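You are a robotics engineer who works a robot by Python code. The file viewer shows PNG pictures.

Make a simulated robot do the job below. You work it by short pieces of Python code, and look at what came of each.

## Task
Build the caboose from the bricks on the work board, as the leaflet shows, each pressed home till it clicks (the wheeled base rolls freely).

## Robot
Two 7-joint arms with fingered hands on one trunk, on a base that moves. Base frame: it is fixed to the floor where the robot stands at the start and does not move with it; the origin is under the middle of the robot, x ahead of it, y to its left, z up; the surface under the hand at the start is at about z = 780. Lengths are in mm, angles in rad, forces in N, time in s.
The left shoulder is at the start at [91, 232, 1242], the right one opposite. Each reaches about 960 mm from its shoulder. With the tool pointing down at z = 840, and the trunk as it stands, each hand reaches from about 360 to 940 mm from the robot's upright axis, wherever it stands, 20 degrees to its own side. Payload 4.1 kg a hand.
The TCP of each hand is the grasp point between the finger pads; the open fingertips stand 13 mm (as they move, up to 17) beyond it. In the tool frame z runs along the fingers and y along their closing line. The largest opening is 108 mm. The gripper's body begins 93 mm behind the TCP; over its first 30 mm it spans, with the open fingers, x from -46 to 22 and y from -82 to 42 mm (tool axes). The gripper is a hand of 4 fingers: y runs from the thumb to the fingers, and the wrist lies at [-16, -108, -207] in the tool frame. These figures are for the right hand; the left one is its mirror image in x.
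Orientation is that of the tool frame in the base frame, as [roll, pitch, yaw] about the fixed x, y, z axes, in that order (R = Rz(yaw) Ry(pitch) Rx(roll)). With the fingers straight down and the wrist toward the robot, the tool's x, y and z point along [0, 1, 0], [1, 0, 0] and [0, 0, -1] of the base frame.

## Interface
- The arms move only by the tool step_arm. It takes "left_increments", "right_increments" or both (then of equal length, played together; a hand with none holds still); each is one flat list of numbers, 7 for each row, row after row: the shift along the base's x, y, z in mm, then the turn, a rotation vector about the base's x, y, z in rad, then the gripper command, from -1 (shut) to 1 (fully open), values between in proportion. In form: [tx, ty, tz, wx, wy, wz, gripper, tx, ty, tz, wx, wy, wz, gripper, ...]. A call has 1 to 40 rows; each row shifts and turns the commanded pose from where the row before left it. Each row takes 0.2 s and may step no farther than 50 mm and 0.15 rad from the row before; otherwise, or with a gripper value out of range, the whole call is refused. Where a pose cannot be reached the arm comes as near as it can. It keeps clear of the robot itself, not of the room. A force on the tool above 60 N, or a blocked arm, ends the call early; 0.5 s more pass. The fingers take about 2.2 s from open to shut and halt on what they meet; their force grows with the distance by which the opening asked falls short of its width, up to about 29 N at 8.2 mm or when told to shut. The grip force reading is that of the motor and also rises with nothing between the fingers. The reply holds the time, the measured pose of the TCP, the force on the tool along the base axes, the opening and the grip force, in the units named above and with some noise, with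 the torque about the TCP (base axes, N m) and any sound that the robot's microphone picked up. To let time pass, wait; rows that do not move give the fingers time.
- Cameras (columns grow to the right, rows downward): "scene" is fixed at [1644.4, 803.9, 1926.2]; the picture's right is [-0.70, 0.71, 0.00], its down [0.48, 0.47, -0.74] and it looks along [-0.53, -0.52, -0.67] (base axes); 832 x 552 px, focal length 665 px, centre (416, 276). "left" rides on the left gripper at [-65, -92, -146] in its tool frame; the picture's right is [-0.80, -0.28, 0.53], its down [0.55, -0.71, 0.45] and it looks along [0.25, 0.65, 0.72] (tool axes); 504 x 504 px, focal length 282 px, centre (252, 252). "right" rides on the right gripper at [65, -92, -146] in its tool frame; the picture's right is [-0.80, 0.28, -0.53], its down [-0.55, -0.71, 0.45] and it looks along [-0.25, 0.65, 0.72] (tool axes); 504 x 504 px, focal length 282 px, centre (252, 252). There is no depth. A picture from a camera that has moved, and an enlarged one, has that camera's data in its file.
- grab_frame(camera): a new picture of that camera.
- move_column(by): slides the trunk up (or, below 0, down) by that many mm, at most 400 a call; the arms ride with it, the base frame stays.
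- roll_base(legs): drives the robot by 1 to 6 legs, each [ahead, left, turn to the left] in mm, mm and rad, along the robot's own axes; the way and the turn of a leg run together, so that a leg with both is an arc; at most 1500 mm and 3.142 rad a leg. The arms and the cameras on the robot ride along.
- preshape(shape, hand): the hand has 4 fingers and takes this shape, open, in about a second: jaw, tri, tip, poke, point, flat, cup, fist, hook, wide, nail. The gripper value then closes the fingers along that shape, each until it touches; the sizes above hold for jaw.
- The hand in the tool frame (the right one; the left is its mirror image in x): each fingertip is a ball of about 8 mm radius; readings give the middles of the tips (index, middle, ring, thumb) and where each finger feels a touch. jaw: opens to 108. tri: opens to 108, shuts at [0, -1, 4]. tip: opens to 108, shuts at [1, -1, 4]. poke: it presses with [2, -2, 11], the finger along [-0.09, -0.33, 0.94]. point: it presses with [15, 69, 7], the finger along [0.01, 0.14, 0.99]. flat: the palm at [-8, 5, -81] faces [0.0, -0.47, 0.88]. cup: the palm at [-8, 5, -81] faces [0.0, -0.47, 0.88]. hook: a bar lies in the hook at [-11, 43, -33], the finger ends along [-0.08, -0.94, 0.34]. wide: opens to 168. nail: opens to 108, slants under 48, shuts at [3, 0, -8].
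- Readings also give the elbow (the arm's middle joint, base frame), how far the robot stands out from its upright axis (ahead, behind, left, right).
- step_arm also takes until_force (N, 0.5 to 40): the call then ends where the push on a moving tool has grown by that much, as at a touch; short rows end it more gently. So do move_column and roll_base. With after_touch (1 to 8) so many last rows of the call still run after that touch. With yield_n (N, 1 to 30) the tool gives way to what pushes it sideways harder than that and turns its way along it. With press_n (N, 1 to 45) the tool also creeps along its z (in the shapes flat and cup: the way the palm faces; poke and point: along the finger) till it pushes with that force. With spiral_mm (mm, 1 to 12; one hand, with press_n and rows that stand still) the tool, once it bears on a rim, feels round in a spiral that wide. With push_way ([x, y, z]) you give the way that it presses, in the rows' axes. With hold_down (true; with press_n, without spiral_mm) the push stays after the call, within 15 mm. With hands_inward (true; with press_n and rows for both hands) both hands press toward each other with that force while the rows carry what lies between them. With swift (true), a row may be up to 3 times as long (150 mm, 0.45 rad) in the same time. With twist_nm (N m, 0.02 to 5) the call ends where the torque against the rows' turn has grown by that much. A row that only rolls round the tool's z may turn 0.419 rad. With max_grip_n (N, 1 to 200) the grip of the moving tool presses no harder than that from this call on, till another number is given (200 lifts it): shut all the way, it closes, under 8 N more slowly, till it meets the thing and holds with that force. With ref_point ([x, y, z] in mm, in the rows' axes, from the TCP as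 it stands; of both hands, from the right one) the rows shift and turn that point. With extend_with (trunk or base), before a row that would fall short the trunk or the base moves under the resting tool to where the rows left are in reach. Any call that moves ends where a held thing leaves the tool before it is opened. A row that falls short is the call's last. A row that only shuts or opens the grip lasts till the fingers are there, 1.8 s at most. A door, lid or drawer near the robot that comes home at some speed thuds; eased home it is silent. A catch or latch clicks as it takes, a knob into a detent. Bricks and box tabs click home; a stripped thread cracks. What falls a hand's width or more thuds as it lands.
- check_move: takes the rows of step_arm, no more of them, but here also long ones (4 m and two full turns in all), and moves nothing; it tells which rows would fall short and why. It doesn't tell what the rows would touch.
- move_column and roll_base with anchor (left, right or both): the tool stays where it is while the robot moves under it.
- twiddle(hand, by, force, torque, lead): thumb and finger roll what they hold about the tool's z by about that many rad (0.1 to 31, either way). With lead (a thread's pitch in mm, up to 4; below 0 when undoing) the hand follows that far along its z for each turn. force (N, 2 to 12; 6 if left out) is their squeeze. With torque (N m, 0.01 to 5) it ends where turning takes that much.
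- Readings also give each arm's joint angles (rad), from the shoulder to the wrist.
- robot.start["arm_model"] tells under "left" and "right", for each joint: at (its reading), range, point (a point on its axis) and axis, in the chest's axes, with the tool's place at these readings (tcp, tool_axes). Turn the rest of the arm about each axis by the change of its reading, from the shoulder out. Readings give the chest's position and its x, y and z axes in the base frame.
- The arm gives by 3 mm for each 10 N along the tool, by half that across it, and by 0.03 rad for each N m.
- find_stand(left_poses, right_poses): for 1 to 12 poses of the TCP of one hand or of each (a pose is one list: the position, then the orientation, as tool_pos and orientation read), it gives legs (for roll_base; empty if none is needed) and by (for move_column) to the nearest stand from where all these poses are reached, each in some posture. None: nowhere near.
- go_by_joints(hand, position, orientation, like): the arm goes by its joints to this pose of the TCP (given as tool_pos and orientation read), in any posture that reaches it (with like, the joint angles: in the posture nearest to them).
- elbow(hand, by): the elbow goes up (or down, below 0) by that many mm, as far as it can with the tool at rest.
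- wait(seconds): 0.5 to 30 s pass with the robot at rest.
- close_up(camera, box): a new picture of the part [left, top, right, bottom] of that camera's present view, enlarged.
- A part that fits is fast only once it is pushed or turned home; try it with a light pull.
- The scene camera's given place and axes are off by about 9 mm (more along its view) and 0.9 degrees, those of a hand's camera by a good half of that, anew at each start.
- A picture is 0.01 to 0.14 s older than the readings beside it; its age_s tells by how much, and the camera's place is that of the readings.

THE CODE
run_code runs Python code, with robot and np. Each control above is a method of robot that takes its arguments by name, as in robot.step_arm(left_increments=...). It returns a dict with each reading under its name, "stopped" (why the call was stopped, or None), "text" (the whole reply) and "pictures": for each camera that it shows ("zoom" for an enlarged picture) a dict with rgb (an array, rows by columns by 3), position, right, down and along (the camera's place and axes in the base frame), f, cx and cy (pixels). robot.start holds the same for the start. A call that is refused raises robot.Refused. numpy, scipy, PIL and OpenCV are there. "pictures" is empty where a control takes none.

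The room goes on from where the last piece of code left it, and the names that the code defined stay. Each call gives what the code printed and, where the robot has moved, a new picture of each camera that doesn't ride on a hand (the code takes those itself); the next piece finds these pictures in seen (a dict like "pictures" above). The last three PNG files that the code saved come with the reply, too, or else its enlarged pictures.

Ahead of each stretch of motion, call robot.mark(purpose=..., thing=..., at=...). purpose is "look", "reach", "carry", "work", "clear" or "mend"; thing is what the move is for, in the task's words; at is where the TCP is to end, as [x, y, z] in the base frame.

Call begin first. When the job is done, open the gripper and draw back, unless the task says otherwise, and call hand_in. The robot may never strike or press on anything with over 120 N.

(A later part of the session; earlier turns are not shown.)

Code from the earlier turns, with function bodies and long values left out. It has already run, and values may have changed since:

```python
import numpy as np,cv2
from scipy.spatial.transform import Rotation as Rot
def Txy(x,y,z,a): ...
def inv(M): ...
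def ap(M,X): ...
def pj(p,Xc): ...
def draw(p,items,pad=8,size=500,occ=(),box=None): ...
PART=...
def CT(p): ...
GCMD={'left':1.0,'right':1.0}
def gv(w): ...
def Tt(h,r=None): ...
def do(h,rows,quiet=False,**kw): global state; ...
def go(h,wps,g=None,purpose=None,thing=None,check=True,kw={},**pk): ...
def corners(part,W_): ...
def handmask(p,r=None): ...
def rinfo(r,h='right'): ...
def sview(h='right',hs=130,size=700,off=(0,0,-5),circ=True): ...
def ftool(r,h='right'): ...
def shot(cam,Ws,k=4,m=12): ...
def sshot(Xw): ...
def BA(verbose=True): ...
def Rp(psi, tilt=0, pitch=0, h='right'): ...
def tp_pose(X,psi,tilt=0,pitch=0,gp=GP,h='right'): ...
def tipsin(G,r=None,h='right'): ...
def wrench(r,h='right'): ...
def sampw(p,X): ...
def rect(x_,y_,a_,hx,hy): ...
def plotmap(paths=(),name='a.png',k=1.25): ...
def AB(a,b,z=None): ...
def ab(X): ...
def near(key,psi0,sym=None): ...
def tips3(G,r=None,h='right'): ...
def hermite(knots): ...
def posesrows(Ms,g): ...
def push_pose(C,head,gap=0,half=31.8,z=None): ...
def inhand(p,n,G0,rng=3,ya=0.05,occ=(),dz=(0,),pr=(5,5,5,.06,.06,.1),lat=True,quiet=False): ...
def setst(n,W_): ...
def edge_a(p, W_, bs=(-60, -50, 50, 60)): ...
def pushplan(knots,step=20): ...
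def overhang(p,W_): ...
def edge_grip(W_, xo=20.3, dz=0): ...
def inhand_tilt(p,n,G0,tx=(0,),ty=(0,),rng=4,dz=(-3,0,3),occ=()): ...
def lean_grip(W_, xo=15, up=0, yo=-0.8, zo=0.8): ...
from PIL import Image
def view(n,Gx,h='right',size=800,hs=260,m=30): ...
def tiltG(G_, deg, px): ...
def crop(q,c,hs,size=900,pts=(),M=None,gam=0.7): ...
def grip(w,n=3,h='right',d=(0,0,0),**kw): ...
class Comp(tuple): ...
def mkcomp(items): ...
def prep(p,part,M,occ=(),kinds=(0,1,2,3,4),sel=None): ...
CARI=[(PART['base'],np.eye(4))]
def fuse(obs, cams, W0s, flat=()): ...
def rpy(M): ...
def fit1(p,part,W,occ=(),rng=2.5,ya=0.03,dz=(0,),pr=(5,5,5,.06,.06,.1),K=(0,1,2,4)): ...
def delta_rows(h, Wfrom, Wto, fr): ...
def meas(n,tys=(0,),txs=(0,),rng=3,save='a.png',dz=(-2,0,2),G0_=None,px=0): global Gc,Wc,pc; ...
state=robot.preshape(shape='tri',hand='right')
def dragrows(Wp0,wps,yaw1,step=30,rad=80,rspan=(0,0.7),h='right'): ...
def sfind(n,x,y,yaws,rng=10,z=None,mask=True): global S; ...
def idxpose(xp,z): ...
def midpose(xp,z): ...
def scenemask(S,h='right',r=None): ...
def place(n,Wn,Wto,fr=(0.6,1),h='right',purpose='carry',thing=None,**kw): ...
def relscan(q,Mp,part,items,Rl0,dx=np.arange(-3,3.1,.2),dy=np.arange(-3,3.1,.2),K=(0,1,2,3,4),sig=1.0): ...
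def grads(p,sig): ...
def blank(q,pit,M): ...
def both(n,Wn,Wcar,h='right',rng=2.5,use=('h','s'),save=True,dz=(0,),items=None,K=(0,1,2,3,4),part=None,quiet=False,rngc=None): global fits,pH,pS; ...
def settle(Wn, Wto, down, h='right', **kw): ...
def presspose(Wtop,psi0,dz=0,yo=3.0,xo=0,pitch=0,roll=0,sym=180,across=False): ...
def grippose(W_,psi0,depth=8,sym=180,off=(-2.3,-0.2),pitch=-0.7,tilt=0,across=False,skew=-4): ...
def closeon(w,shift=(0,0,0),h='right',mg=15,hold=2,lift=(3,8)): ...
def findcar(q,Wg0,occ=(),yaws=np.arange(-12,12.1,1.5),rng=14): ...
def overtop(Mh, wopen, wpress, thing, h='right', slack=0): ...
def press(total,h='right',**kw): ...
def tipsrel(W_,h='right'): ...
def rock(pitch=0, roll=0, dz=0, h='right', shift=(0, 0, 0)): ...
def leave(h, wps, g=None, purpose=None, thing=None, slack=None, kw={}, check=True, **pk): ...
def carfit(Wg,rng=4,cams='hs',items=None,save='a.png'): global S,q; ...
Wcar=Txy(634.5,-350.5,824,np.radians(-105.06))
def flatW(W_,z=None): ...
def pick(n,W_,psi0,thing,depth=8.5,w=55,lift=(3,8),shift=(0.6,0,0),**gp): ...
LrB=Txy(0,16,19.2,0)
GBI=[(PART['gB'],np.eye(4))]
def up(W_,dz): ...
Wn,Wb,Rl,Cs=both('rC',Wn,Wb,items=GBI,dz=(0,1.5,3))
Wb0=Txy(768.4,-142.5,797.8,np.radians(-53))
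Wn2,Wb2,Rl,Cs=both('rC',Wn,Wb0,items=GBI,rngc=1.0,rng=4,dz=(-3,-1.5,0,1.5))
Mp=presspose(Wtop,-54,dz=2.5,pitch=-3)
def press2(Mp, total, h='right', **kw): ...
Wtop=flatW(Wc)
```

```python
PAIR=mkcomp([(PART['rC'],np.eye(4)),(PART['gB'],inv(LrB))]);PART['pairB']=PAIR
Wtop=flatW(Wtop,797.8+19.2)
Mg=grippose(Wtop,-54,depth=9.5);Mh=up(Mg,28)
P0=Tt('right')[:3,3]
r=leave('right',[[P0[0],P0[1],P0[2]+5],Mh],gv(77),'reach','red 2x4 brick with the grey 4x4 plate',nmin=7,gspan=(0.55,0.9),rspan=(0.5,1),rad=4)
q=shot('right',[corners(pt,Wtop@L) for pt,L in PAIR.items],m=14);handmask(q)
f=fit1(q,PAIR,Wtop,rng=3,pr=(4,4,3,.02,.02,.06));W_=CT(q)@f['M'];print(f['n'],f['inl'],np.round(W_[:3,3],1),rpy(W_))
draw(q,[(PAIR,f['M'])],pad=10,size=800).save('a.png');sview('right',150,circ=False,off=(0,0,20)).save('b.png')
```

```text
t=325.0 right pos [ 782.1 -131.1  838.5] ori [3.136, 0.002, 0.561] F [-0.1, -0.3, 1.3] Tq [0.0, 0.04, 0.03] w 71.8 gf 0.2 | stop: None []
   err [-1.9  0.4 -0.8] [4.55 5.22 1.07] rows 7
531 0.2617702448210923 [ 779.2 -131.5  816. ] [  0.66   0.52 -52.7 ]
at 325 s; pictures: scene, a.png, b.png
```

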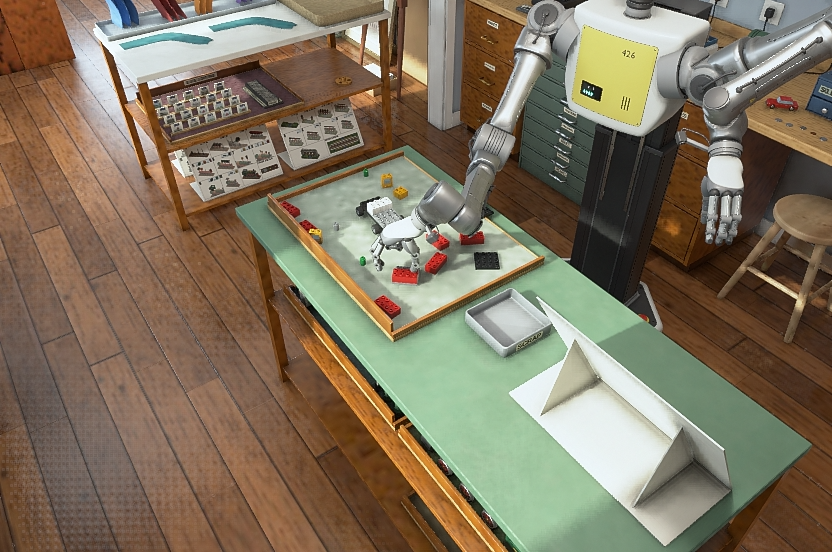

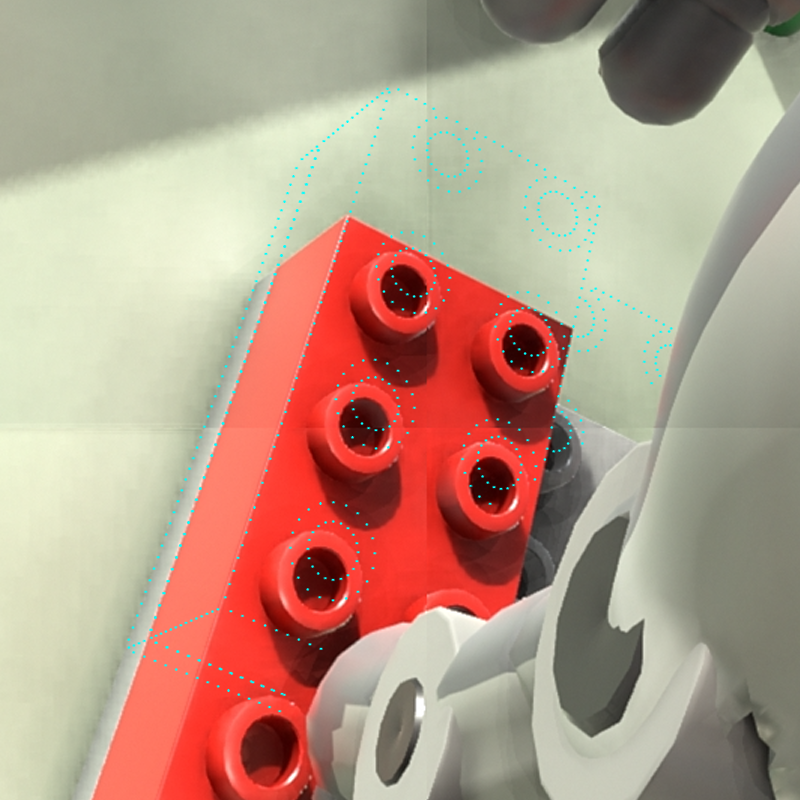

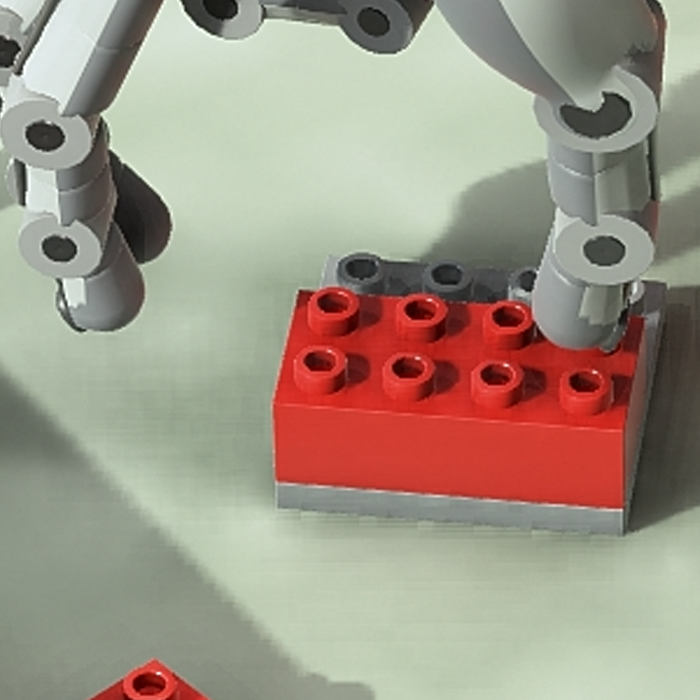

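```python
rinfo(state);print(Tt('right')[:3,3])
best=[]
Wg=Wtop@Txy(-22,0,0,0)
q=shot('right',[corners(pt,Wg@L) for pt,L in PAIR.items],m=20);handmask(q)
S=sshot(Wg[:3,3]);scenemask(S)
ims=[]
for p_ in(q,S):
    f=fit1(p_,PAIR,Wg,rng=7,dz=(0,3,6,9),pr=(6,6,8,.1,.1,.1));W_=CT(p_)@f['M'];print(f['n'],f['inl'],np.round(W_[:3,3],1),rpy(W_),tipsrel(W_));ims.append(draw(p_,[(PAIR,f['M'])],pad=20,size=750))
o=Image.new('RGB',(1500,750));[o.paste(im,(750*i,0)) for i,im in enumerate(ims)];o.save('a.png')
```

```text
['right_fingertips: [[7.9, 43.7, 4.9], [-8.9, 43.9, 4.1], [-26.2, -7.7, -59.8], [-5.7, -43.8, 2.9]]']
[ 782.1 -131.1  838.5]
548 0.822992700729927 [ 768.1 -115.7  817.2] [ -0.55  -0.1  -52.6 ] [[65.0, 5.5, 16.6], [63.7, -11.2, 17.3], [-23.4, -0.0, 18.2]]
671 0.518628912071535 [ 767.4 -118.   814.9] [ -0.06   0.24 -52.38] [[63.5, 7.3, 19.2], [62.1, -9.4, 20.0], [-24.9, 2.1, 20.4]]
at 325 s; pictures: a.png
```

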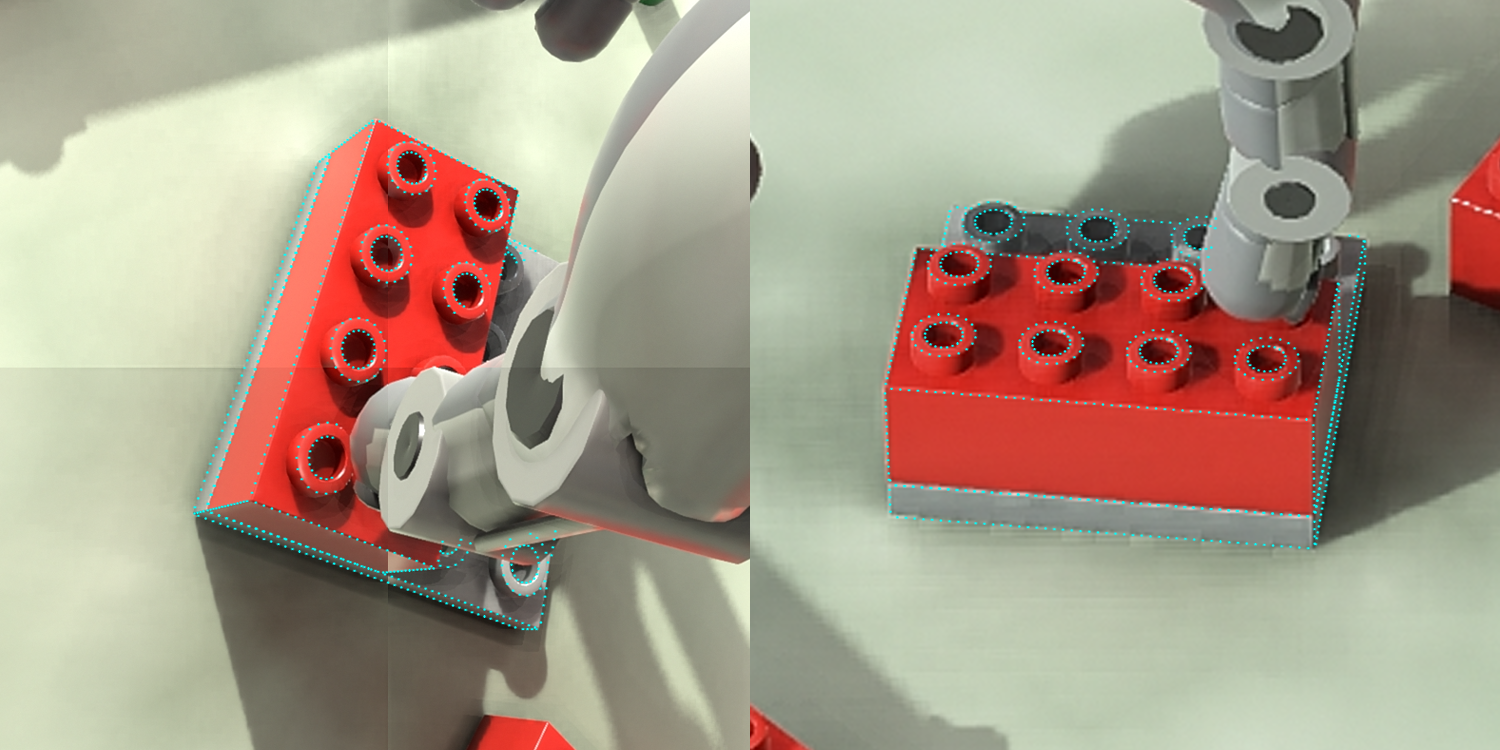

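```python
Wp=Txy(768.1,-115.9,817.1,np.radians(-52.55))
Mg=grippose(Wp,-54,depth=9.5);Mh=up(Mg,26)
r=go('right',[Mh],gv(77),'reach','red 2x4 brick with the grey 4x4 plate',nmin=3)
def pfit(part,Wg,rng=3,dz=(0,),cam='h',save='a.png',pr=(5,5,5,.06,.06,.1),occ=()):
    global q,S
    its=part.items if isinstance(part,Comp) else [(part,np.eye(4))]
    if cam=='h':q=shot('right',[corners(pt,Wg@L) for pt,L in its],m=20);handmask(q);p_=q
    else:S=sshot(Wg[:3,3]);scenemask(S);p_=S
    f=fit1(p_,part,Wg,occ=occ,rng=rng,dz=dz,pr=pr);W_=CT(p_)@f['M'];print('fit',f['n'],round(f['inl'],2),np.round(W_[:3,3],1),rpy(W_),'tips',tipsrel(W_))
    if save:draw(p_,[(part,f['M'])],pad=25,size=750).save(save)
    return W_
Wp=pfit(PAIR,Wp)
```

```text
t=326.0 right pos [ 768.9 -115.5  836.9] ori [3.133, 0.004, 0.577] F [-0.1, 0.3, -0.7] Tq [0.01, 0.02, 0.0] w 77.7 gf 0.0 | stop: None []
   err [-1.2  -0.74 -0.5 ] [ 0.84  5.33 -6.82] rows 3
fit 547 0.87 [ 767.8 -116.2  817.4] [ -0.6   -0.06 -52.39] tips [[45.9, 6.7, 16.0], [44.8, -11.2, 15.8], [-47.3, 0.2, 15.9]]
at 326 s; pictures: scene, a.png
```

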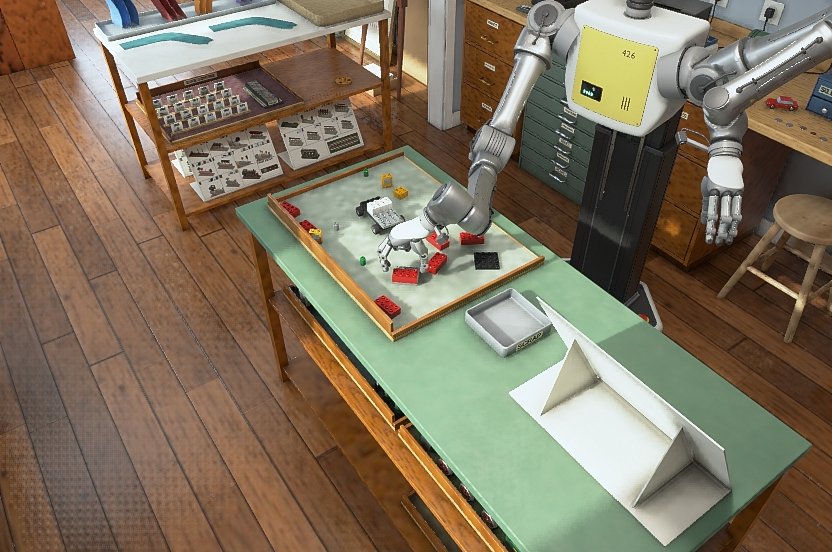

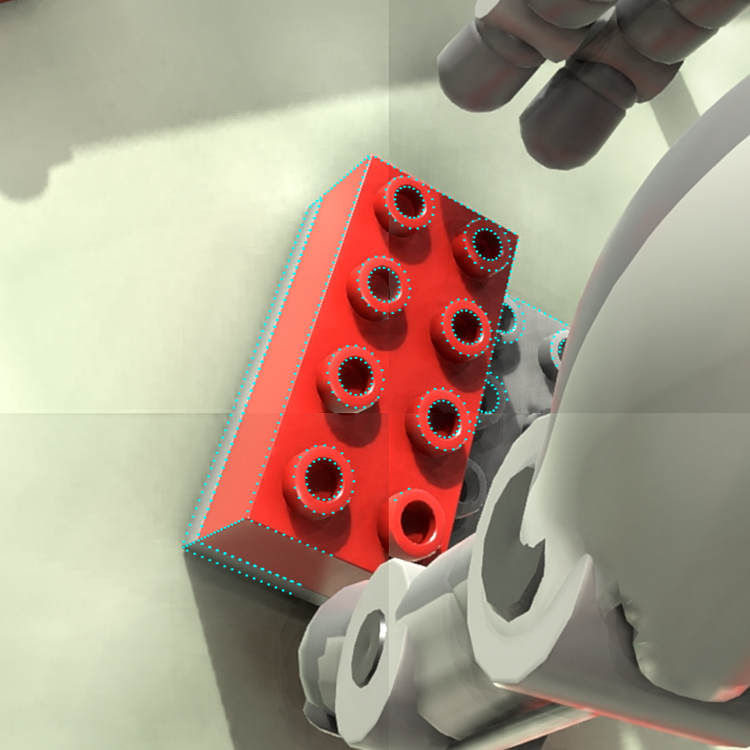

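```python
G=pick('rC',flatW(Wp),-54,'grey 4x4 plate with the red 2x4 brick',depth=9.5)
Wn=pfit(PAIR,Wc);Gc=inv(q['tool'])@Wn
```

```text
t=327.4 right pos [ 771.7 -115.2  810.6] ori [3.135, -0.003, 0.587] F [-0.3, 0.0, -0.4] Tq [0.0, -0.01, -0.03] w 77.7 gf 0.2 | stop: None []
   err [ 1.95 -0.13 -1.08] [6.34 0.62 0.48] rows 3
   tips [[47.3, 9.7, -10.4], [46.4, -8.2, -10.5], [-45.9, 2.3, -10.4]]
t=329.5 right pos [ 773.1 -114.7  822.3] ori [3.136, -0.003, 0.587] F [-0.1, -0.9, -0.4] Tq [-0.01, 0.03, -0.02] w 57.5 gf 9.6 | stop: None []
['right_fingertips: [[10.3, 35.1, 3.9], [-8.8, 36.8, 4.4], [-27.1, -5.3, -71.4], [-3.9, -38.2, 2.5]]', 'right_touch: [[9.8, 29.2, 3.6], [-9.1, 31.0, 3.2], -, [-3.3, -33.3, 2.8]]']
rC in tool [-4.53  0.74 -3.21] world [ 769.05 -117.98  825.71] rpy deg [ -0.88  -1.3  -51.87] n 222 inl 0.78
tips in part [[35.3, 12.2, -7.5], [35.5, -7.0, -8.3], [-38.9, 3.8, -5.0]]
fit 280 0.79 [ 769.2 -116.2  827.9] [ -0.47  -0.46 -52.23] tips [[36.9, 11.8, -9.4], [37.3, -7.3, -10.2], [-37.2, 2.9, -8.0]]
at 330 s; pictures: scene, a.png
```

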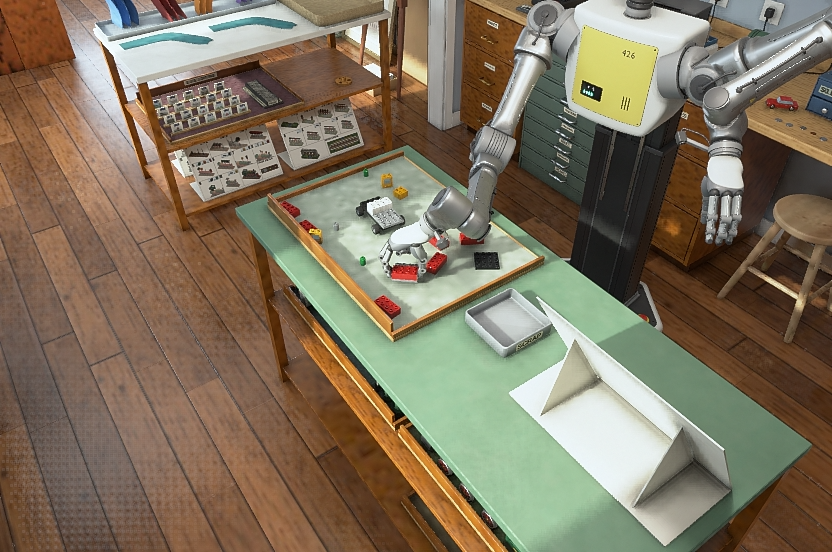

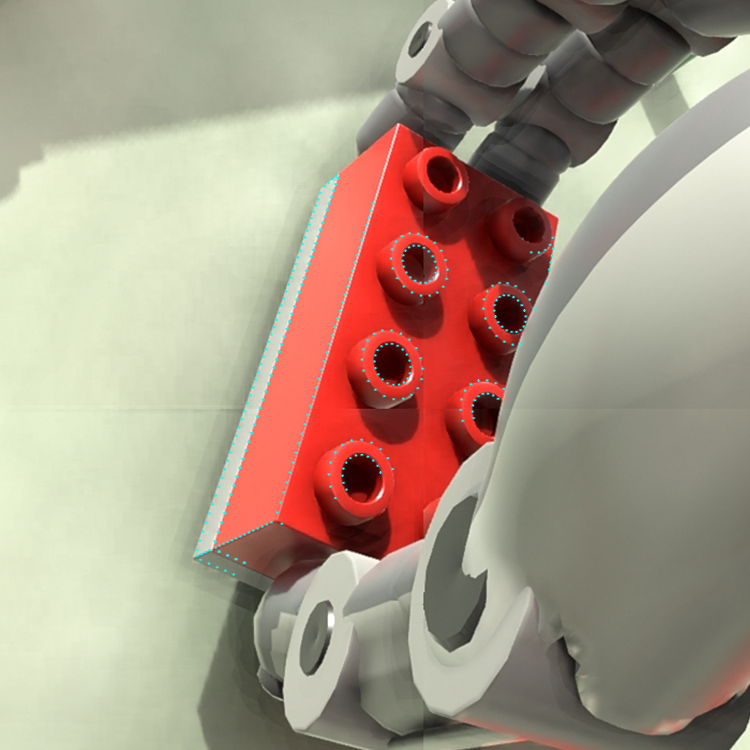

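```python
LrC=Txy(32,0,25.6,np.pi/2)
Wh=Wcar@Txy(3.5,0,15,0)@LrC;M1=Wh@inv(Gc);P0=Tt('right')[:3,3]
r=go('right',[[P0[0]-25,P0[1]-50,885],[M1[0,3],M1[1,3]-2,893],M1],None,'carry','grey 4x4 plate with the red 2x4 brick',rad=16,rspan=(0.1,0.8))
Wn,Wcar,Rl,Cs=both('rC',Tt('right')@Gc,Wcar,part=PAIR,rngc=4,rng=4,dz=(-2,0,2))
```

```text
t=332.2 right pos [ 625.1 -382.9  859.6] ori [-3.138, -0.01, 1.235] F [0.8, 0.1, -0.2] Tq [-0.02, 0.01, -0.02] w 57.7 gf 9.7 | stop: None []
   err [-1.97 -1.17  0.34] [-1.15  1.18  0.7 ] rows 11
h part n 389 inl 0.98 d [0.3 0.3 0. ] [ 1.1  0.5 -0.3]
h car  n 1508 inl 0.89 d [ 0.5  0.8 -0.9] [ 0.2 -0.1  0.1]
s part n 655 inl 0.53 d [-1.7 -4.7 -2.7] [ 1.7  1.  -0.3]
s car  n 1317 inl 0.61 d [ 1.3  1.  -1.2] [-0.1 -0.1 -0.2]
part in car [36.25 -2.32 42.48] +- [0.23 0.25 0.3 ] rpy [ 1.43  0.86 89.68] cost 2.4 car [ 635.4 -351.1  823.9] -105.1
at 332 s; pictures: scene, a.png
```

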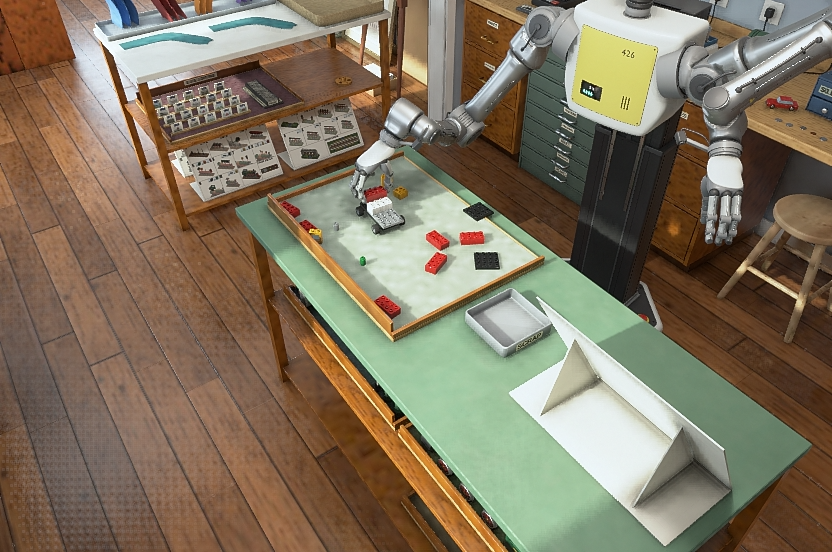

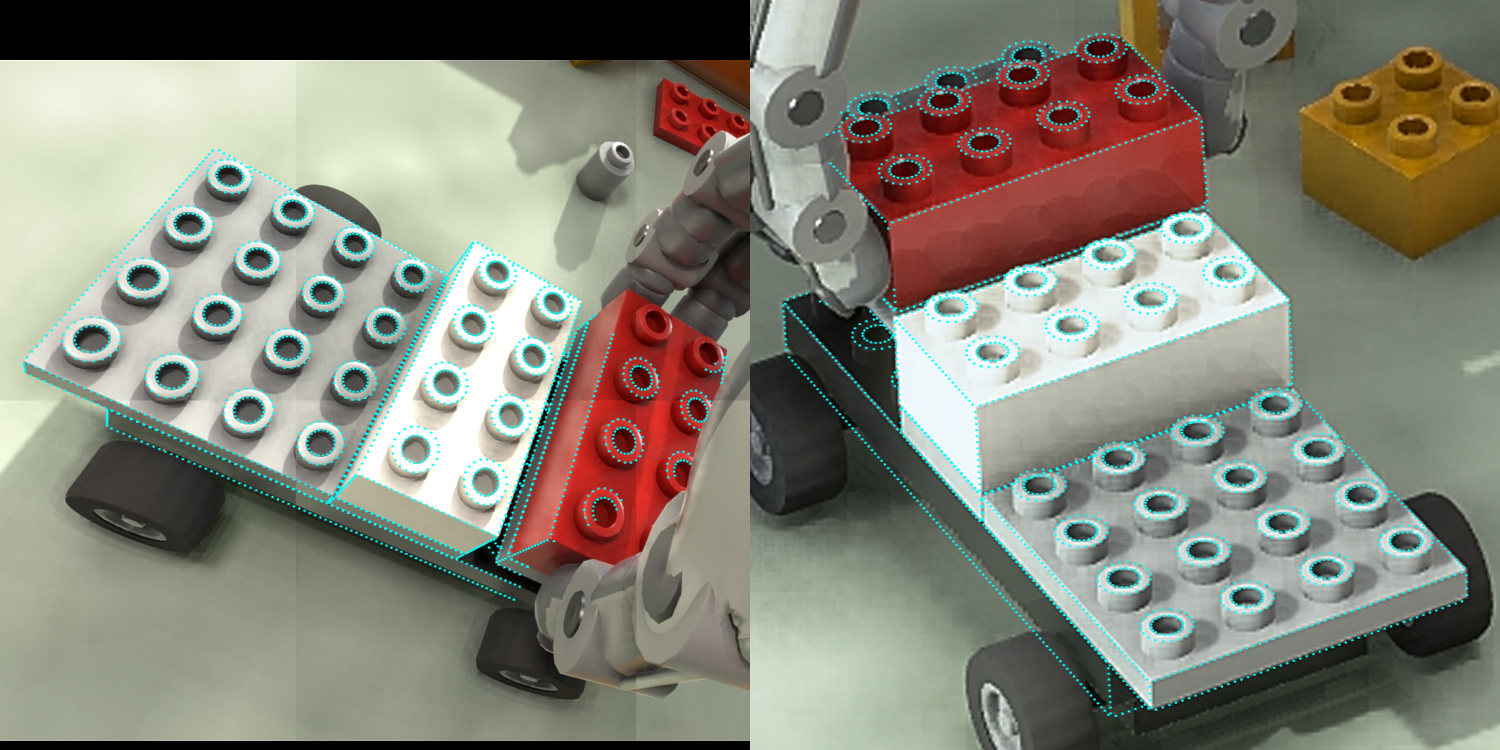

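```python
Wn=place('rC',Wn,Wcar@Txy(1.0,0,4.4+2,0)@LrC,fr=(0.5,0.85,1))
Wn,Wcar,Rl,Cs=both('rC',Wn,Wcar,part=PAIR,rng=3.5,dz=(-2,0,2))
```

```text
t=333.3 right pos [ 627.7 -379.1  849.2] ori [3.122, 0.013, 1.246] F [0.2, 0.3, -1.4] Tq [-0.01, 0.0, 0.04] w 57.7 gf 9.5 | stop: None []
['right_fingertips: [[9.6, 34.6, 3.8], [-9.3, 36.8, 5.1], [-27.1, -5.3, -71.4], [-4.0, -38.7, 2.7]]', 'right_touch: [[8.8, 29.7, 3.4], [-9.1, 31.6, 4.0], -, [-3.1, -32.8, 3.1]]']
h part n 245 inl 0.93 d [-0.9 -2.  -1.8] [-0.3  0.2 -0.3]
h car  n 1327 inl 0.89 d [ 1.6 -0.9 -1.2] [ 0. -0. -0.]
s part n 550 inl 0.62 d [2.4 3.2 1.9] [-0.1  0.1 -0.2]
s car  n 1105 inl 0.66 d [ 0.9 -0.1 -1.2] [-0.1  0.  -0.2]
part in car [32.15 -0.85 31.55] +- [0.25 0.25 0.29] rpy [-0.06 -0.29 90.15] cost 2.3 car [ 634.6 -352.2  823.8] -105.14
at 333 s; pictures: scene, a.png
```

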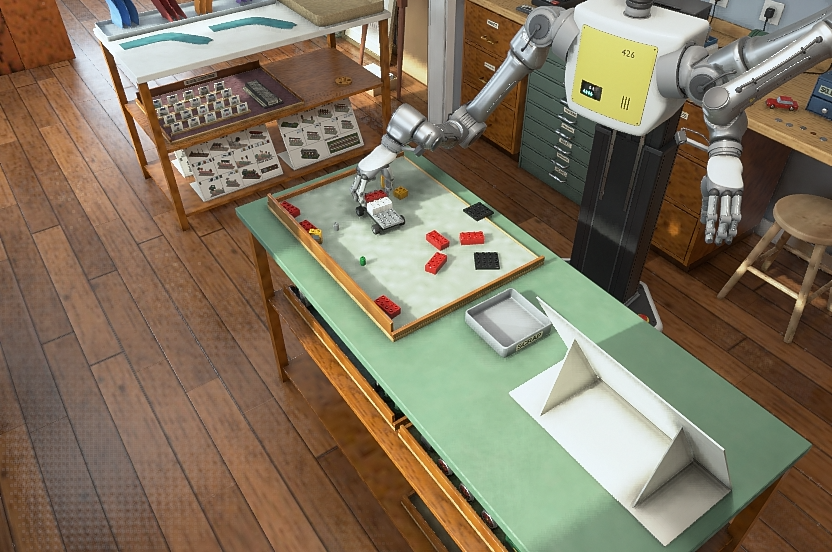

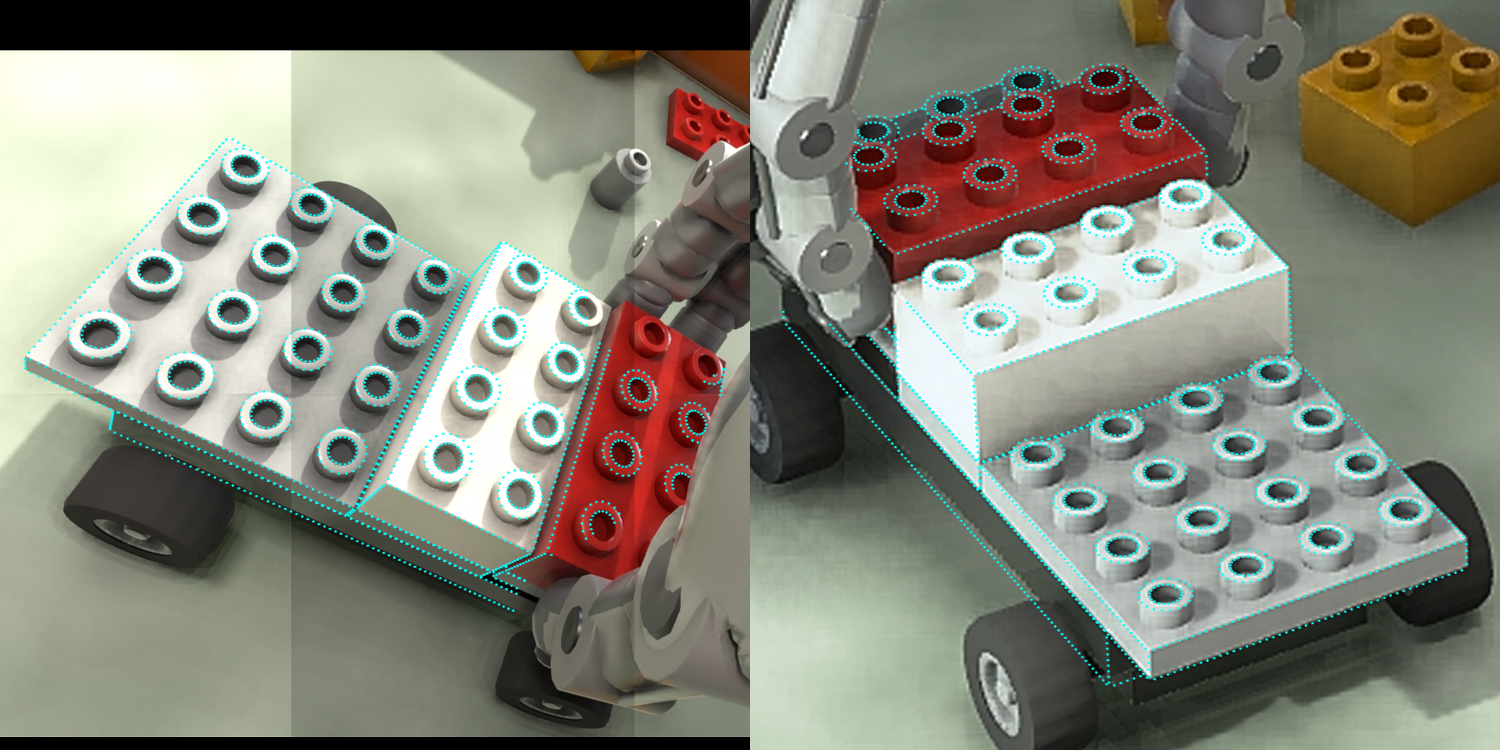

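```python
Wn=settle(Wn,Wcar@Txy(0.1,-0.15,0,0)@LrC,1.0)
Wn,Wcar,Rl,Cs=both('rC',Wn,Wcar,part=PAIR,rng=3,dz=(-1.5,0,1.5))
```

```text
t=334.8 right pos [ 630.  -380.3  845.1] ori [3.126, 0.008, 1.245] F [-0.2, 1.0, 7.7] Tq [-0.06, 0.03, 0.01] w 57.6 gf 9.7 | stop: None []
['right_fingertips: [[8.7, 35.4, 2.9], [-8.7, 35.8, 3.9], [-27.1, -5.3, -71.4], [-4.0, -38.7, 2.7]]', 'right_touch: [[8.8, 30.5, 3.9], [-9.8, 30.8, 3.8], -, [-4.5, -32.4, 3.6]]']
h part n 231 inl 0.97 d [-1.8  1.2  0.4] [-0.1 -0.   0. ]
h car  n 1302 inl 0.89 d [-0.3 -0.1 -0.9] [0.1 0.1 0.2]
s part n 585 inl 0.64 d [-1.4 -0.  -0.3] [-0.9  0.1  0.3]
s car  n 1091 inl 0.67 d [-0.   0.5 -1.2] [-0.1  0.1  0. ]
part in car [31.88  0.   28.76] +- [0.25 0.25 0.29] rpy [-0.44 -0.01 90.02] cost 1.8 car [ 634.9 -351.9  823.8] -105.0
at 335 s; pictures: scene, a.png
```

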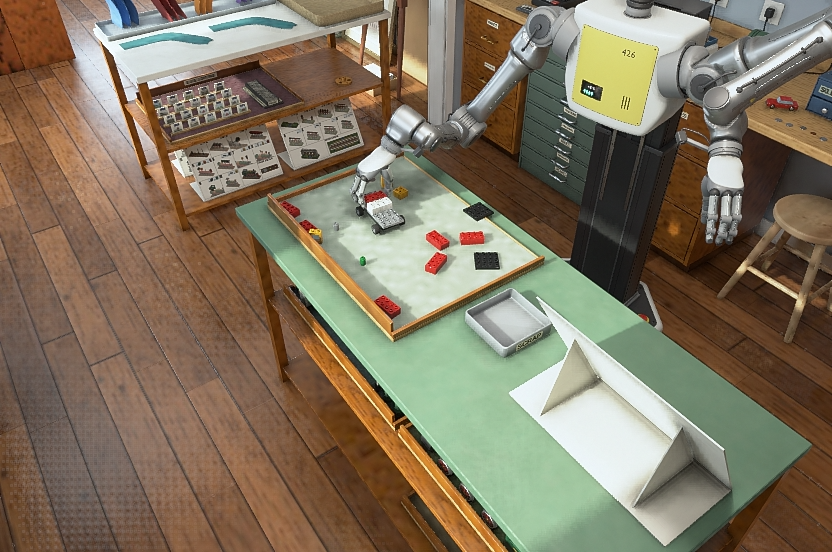

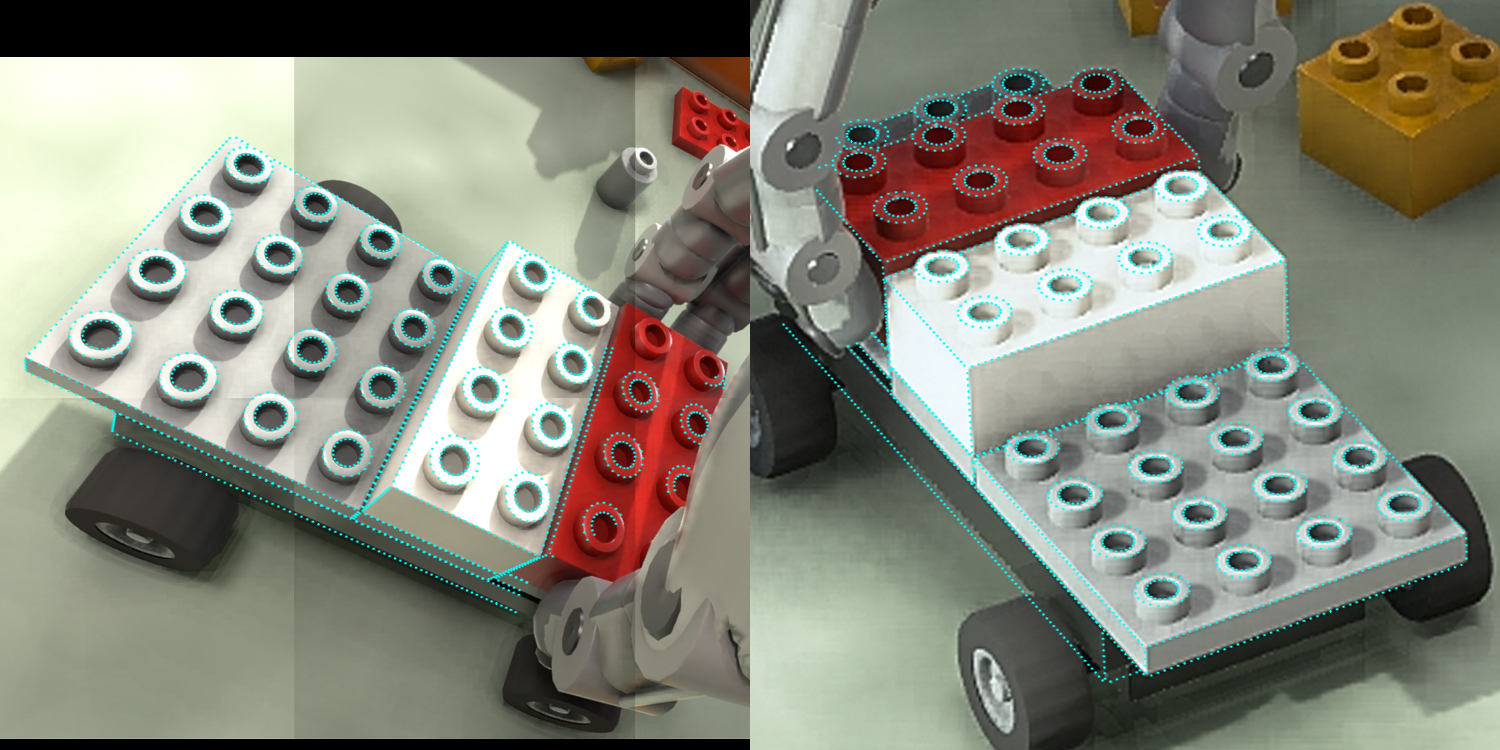

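```python
def thumbW(h='right'): return ap(Tt(h),np.array(state[h+'_fingertips'][3]))
def thumbover(X,wopen,thing,slack=0,h='right',tip=None):
    # let go, rise, and bring the thumb's ball to X
    M0=Tt(h);tip=np.array([-5.5,-(wopen/2+8),2.6]) if tip is None else np.array(tip);d=X-ap(M0,tip);g=GCMD[h];go_=gv(wopen);upz=d[2]+1.5
    robot.mark(purpose='work',thing=thing,at=[float(v) for v in M0[:3,3]+d])
    rows=([[0,0,slack,0,0,0,g]] if slack>0.1 else [])+[[0,0,0,0,0,0,go_],[0,0,upz*.35,0,0,0,go_],[0,0,upz*.5,0,0,0,go_],[d[0]*.15,d[1]*.15,upz*.15,0,0,0,go_],[d[0]*.4,d[1]*.4,0,0,0,0,go_],[d[0]*.33,d[1]*.33,0,0,0,0,go_],[d[0]*.12,d[1]*.12,-1.5,0,0,0,go_]]
    r=do(h,rows,max_grip_n=200);rinfo(r,h);print('   thumb err',np.round(thumbW(h)-X,1));return r
Xp=ap(Wcar,[40.5,-1.0,28.8+4.4+7.3+4])
r=thumbover(Xp,74,'grey 4x4 plate under the red 2x4 brick',slack=3)
C2=CARI+[(pt,Txy(0,0,3,0)@LrC@L) for pt,L in PAIR.items]
Wcar=carfit(Wcar,items=C2,rng=3)
print('thumb in car',np.round(ap(inv(Wcar),thumbW()),1))
```

```text
t=337.6 right pos [ 667.2 -399.9  870.5] ori [3.131, 0.008, 1.246] F [-0.7, -0.8, 0.7] Tq [-0.05, -0.02, 0.0] w 74.0 gf 0.2 | stop: None []
['right_fingertips: [[10.2, 44.0, 4.4], [-9.1, 44.2, 4.4], [-26.2, -7.7, -60.5], [-5.2, -44.9, 2.9]]']
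   thumb err [-0.5  0.2 -1.1]
h 2013 0.84 [ 636.7 -351.3  824.6] [   0.12   -0.26 -104.98]
s 2097 0.6 [ 633.4 -354.4  820.9] [  -0.09   -0.35 -105.  ]
thumb in car [41.4 -3.1 42.6]
at 338 s; pictures: scene, a.png
```

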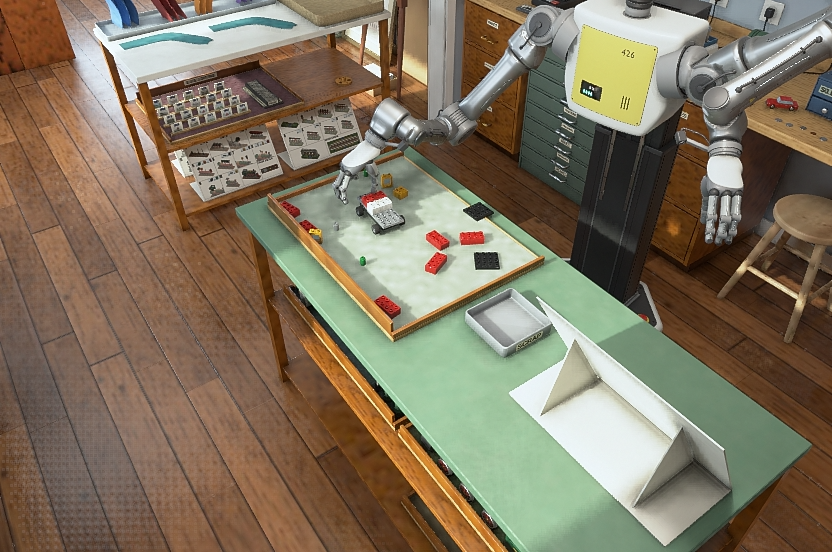

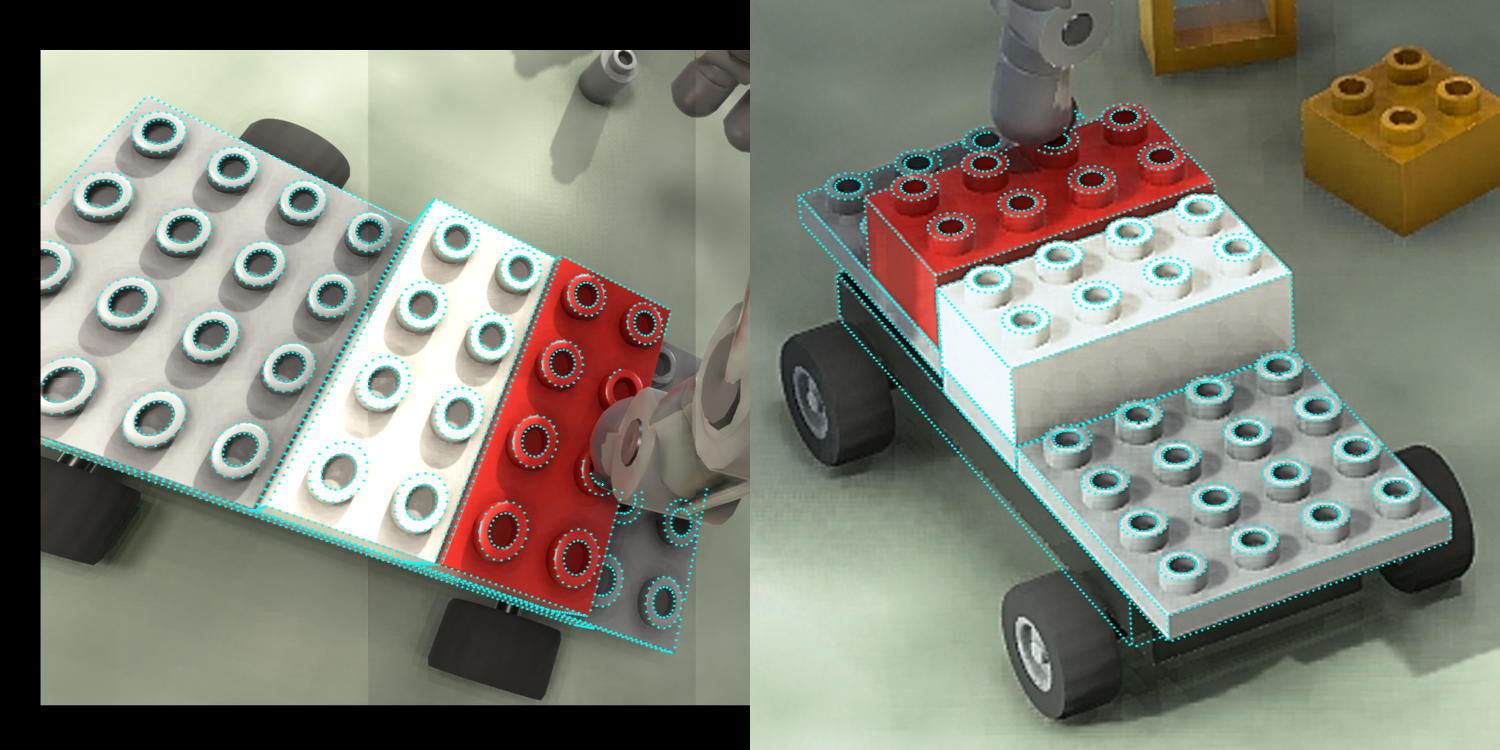

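```python
def tpress(total,lat=(0,0,0),h='right',fr=(.14,.24,.27,.22,.13),**kw):
    g=GCMD[h];rows=([[lat[0],lat[1],0,0,0,0,g]] if np.hypot(lat[0],lat[1])>0.2 else [])+[[0,0,-total*k,0,0,0,g] for k in fr]
    r=do(h,rows,**kw);rinfo(r,h);print('   thumb in car',np.round(ap(inv(Wcar),thumbW(h)),1));return 'click' in r['text']
t=ap(inv(Wcar),thumbW());lat=Wcar[:3,:3]@[40.2-t[0],-1-t[1],0]
print(tpress(14,lat))
sview('right',150,circ=False,off=(-5,-45,0)).save('b.png')
```

```text
t=339.3 right pos [ 670.4 -396.9  867.9] ori [-3.137, 0.008, 1.249] F [1.9, -0.4, 19.7] Tq [0.27, 0.9, -0.02] w 73.8 gf 0.2 | stop: None []
['right_fingertips: [[10.2, 44.0, 4.4], [-9.1, 44.2, 4.4], [-26.2, -7.7, -60.5], [-5.2, -46.2, 3.0]]', 'right_touch: [-, -, -, [-1.4, -51.5, 12.1]]']
   thumb in car [37.7 -2.1 40.6]
False
at 339 s; pictures: scene, b.png
```

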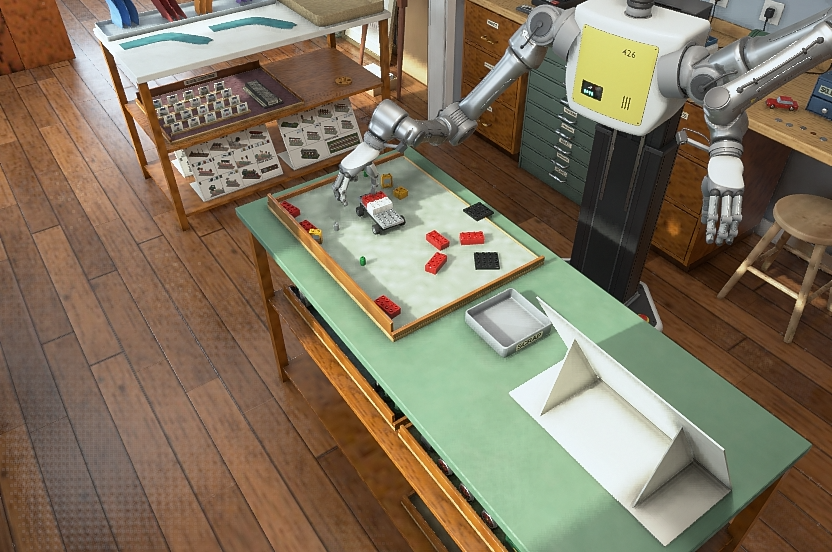

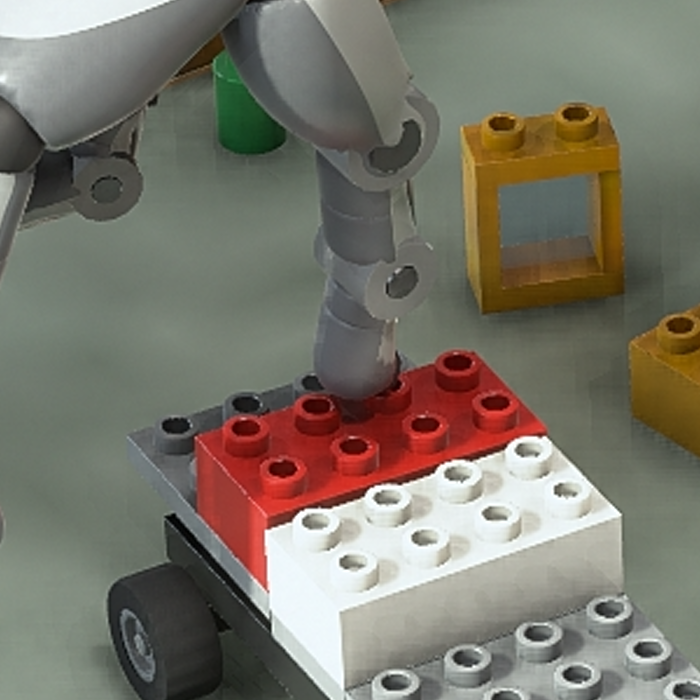

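```python
print(tpress(11,fr=(.3,.3,.25,.15)))
sview('right',150,circ=False,off=(-5,-45,0)).save('b.png')
```

```text
t=340.4 right pos [ 669.2 -399.3  864.4] ori [-3.119, 0.012, 1.248] F [2.5, -0.5, 35.3] Tq [0.54, 1.78, -0.01] w 72.6 gf 0.0 | stop: None []
['right_fingertips: [[10.2, 44.0, 4.4], [-9.1, 44.2, 4.4], [-26.2, -7.7, -60.5], [-5.0, -45.9, 1.8]]', 'right_touch: [-, -, -, [-0.9, -52.5, 11.4]]']
   thumb in car [40.1 -2.3 39.1]
False
at 341 s; pictures: scene, b.png
```

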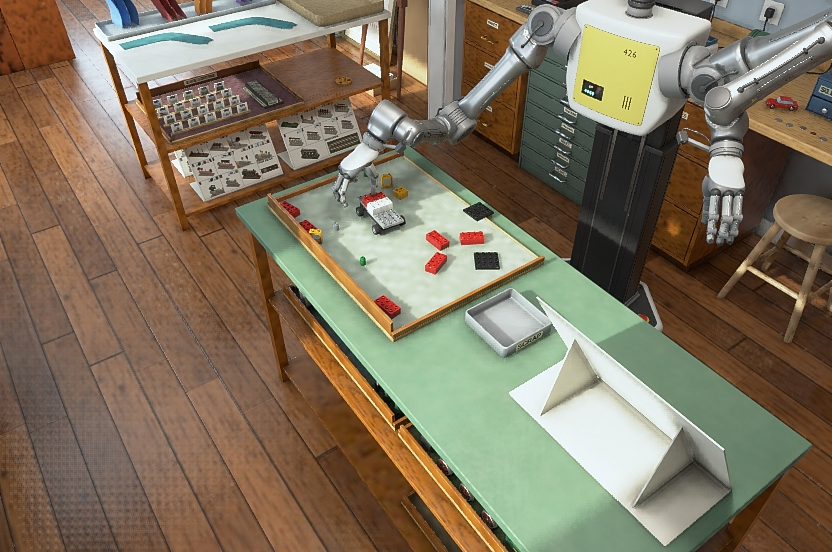

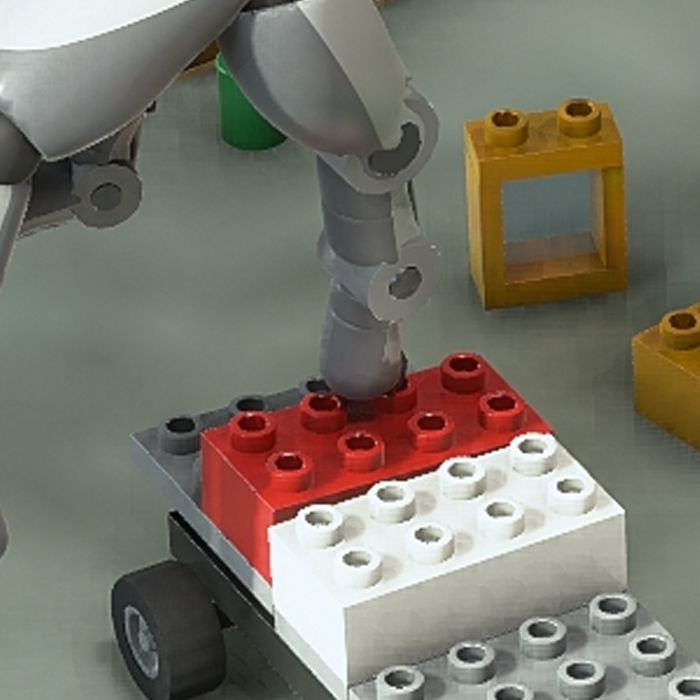

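```python
print(tpress(7,fr=(.4,.35,.25)))
sview('right',150,circ=False,off=(-5,-45,0)).save('b.png')
```

```text
t=341.3 right pos [ 670.5 -397.1  863.9] ori [-3.11, 0.008, 1.251] F [2.9, -1.5, 46.7] Tq [0.64, 2.21, 0.01] w 74.3 gf 0.1 | stop: None ['heard: click']
['right_fingertips: [[10.2, 44.0, 4.4], [-9.1, 44.2, 4.4], [-26.2, -7.7, -60.5], [-5.5, -44.9, 2.5]]', 'right_touch: [-, -, -, [-1.7, -49.9, 11.9]]']
   thumb in car [38.4 -0.7 38.3]
True
at 341 s; pictures: scene, b.png
```

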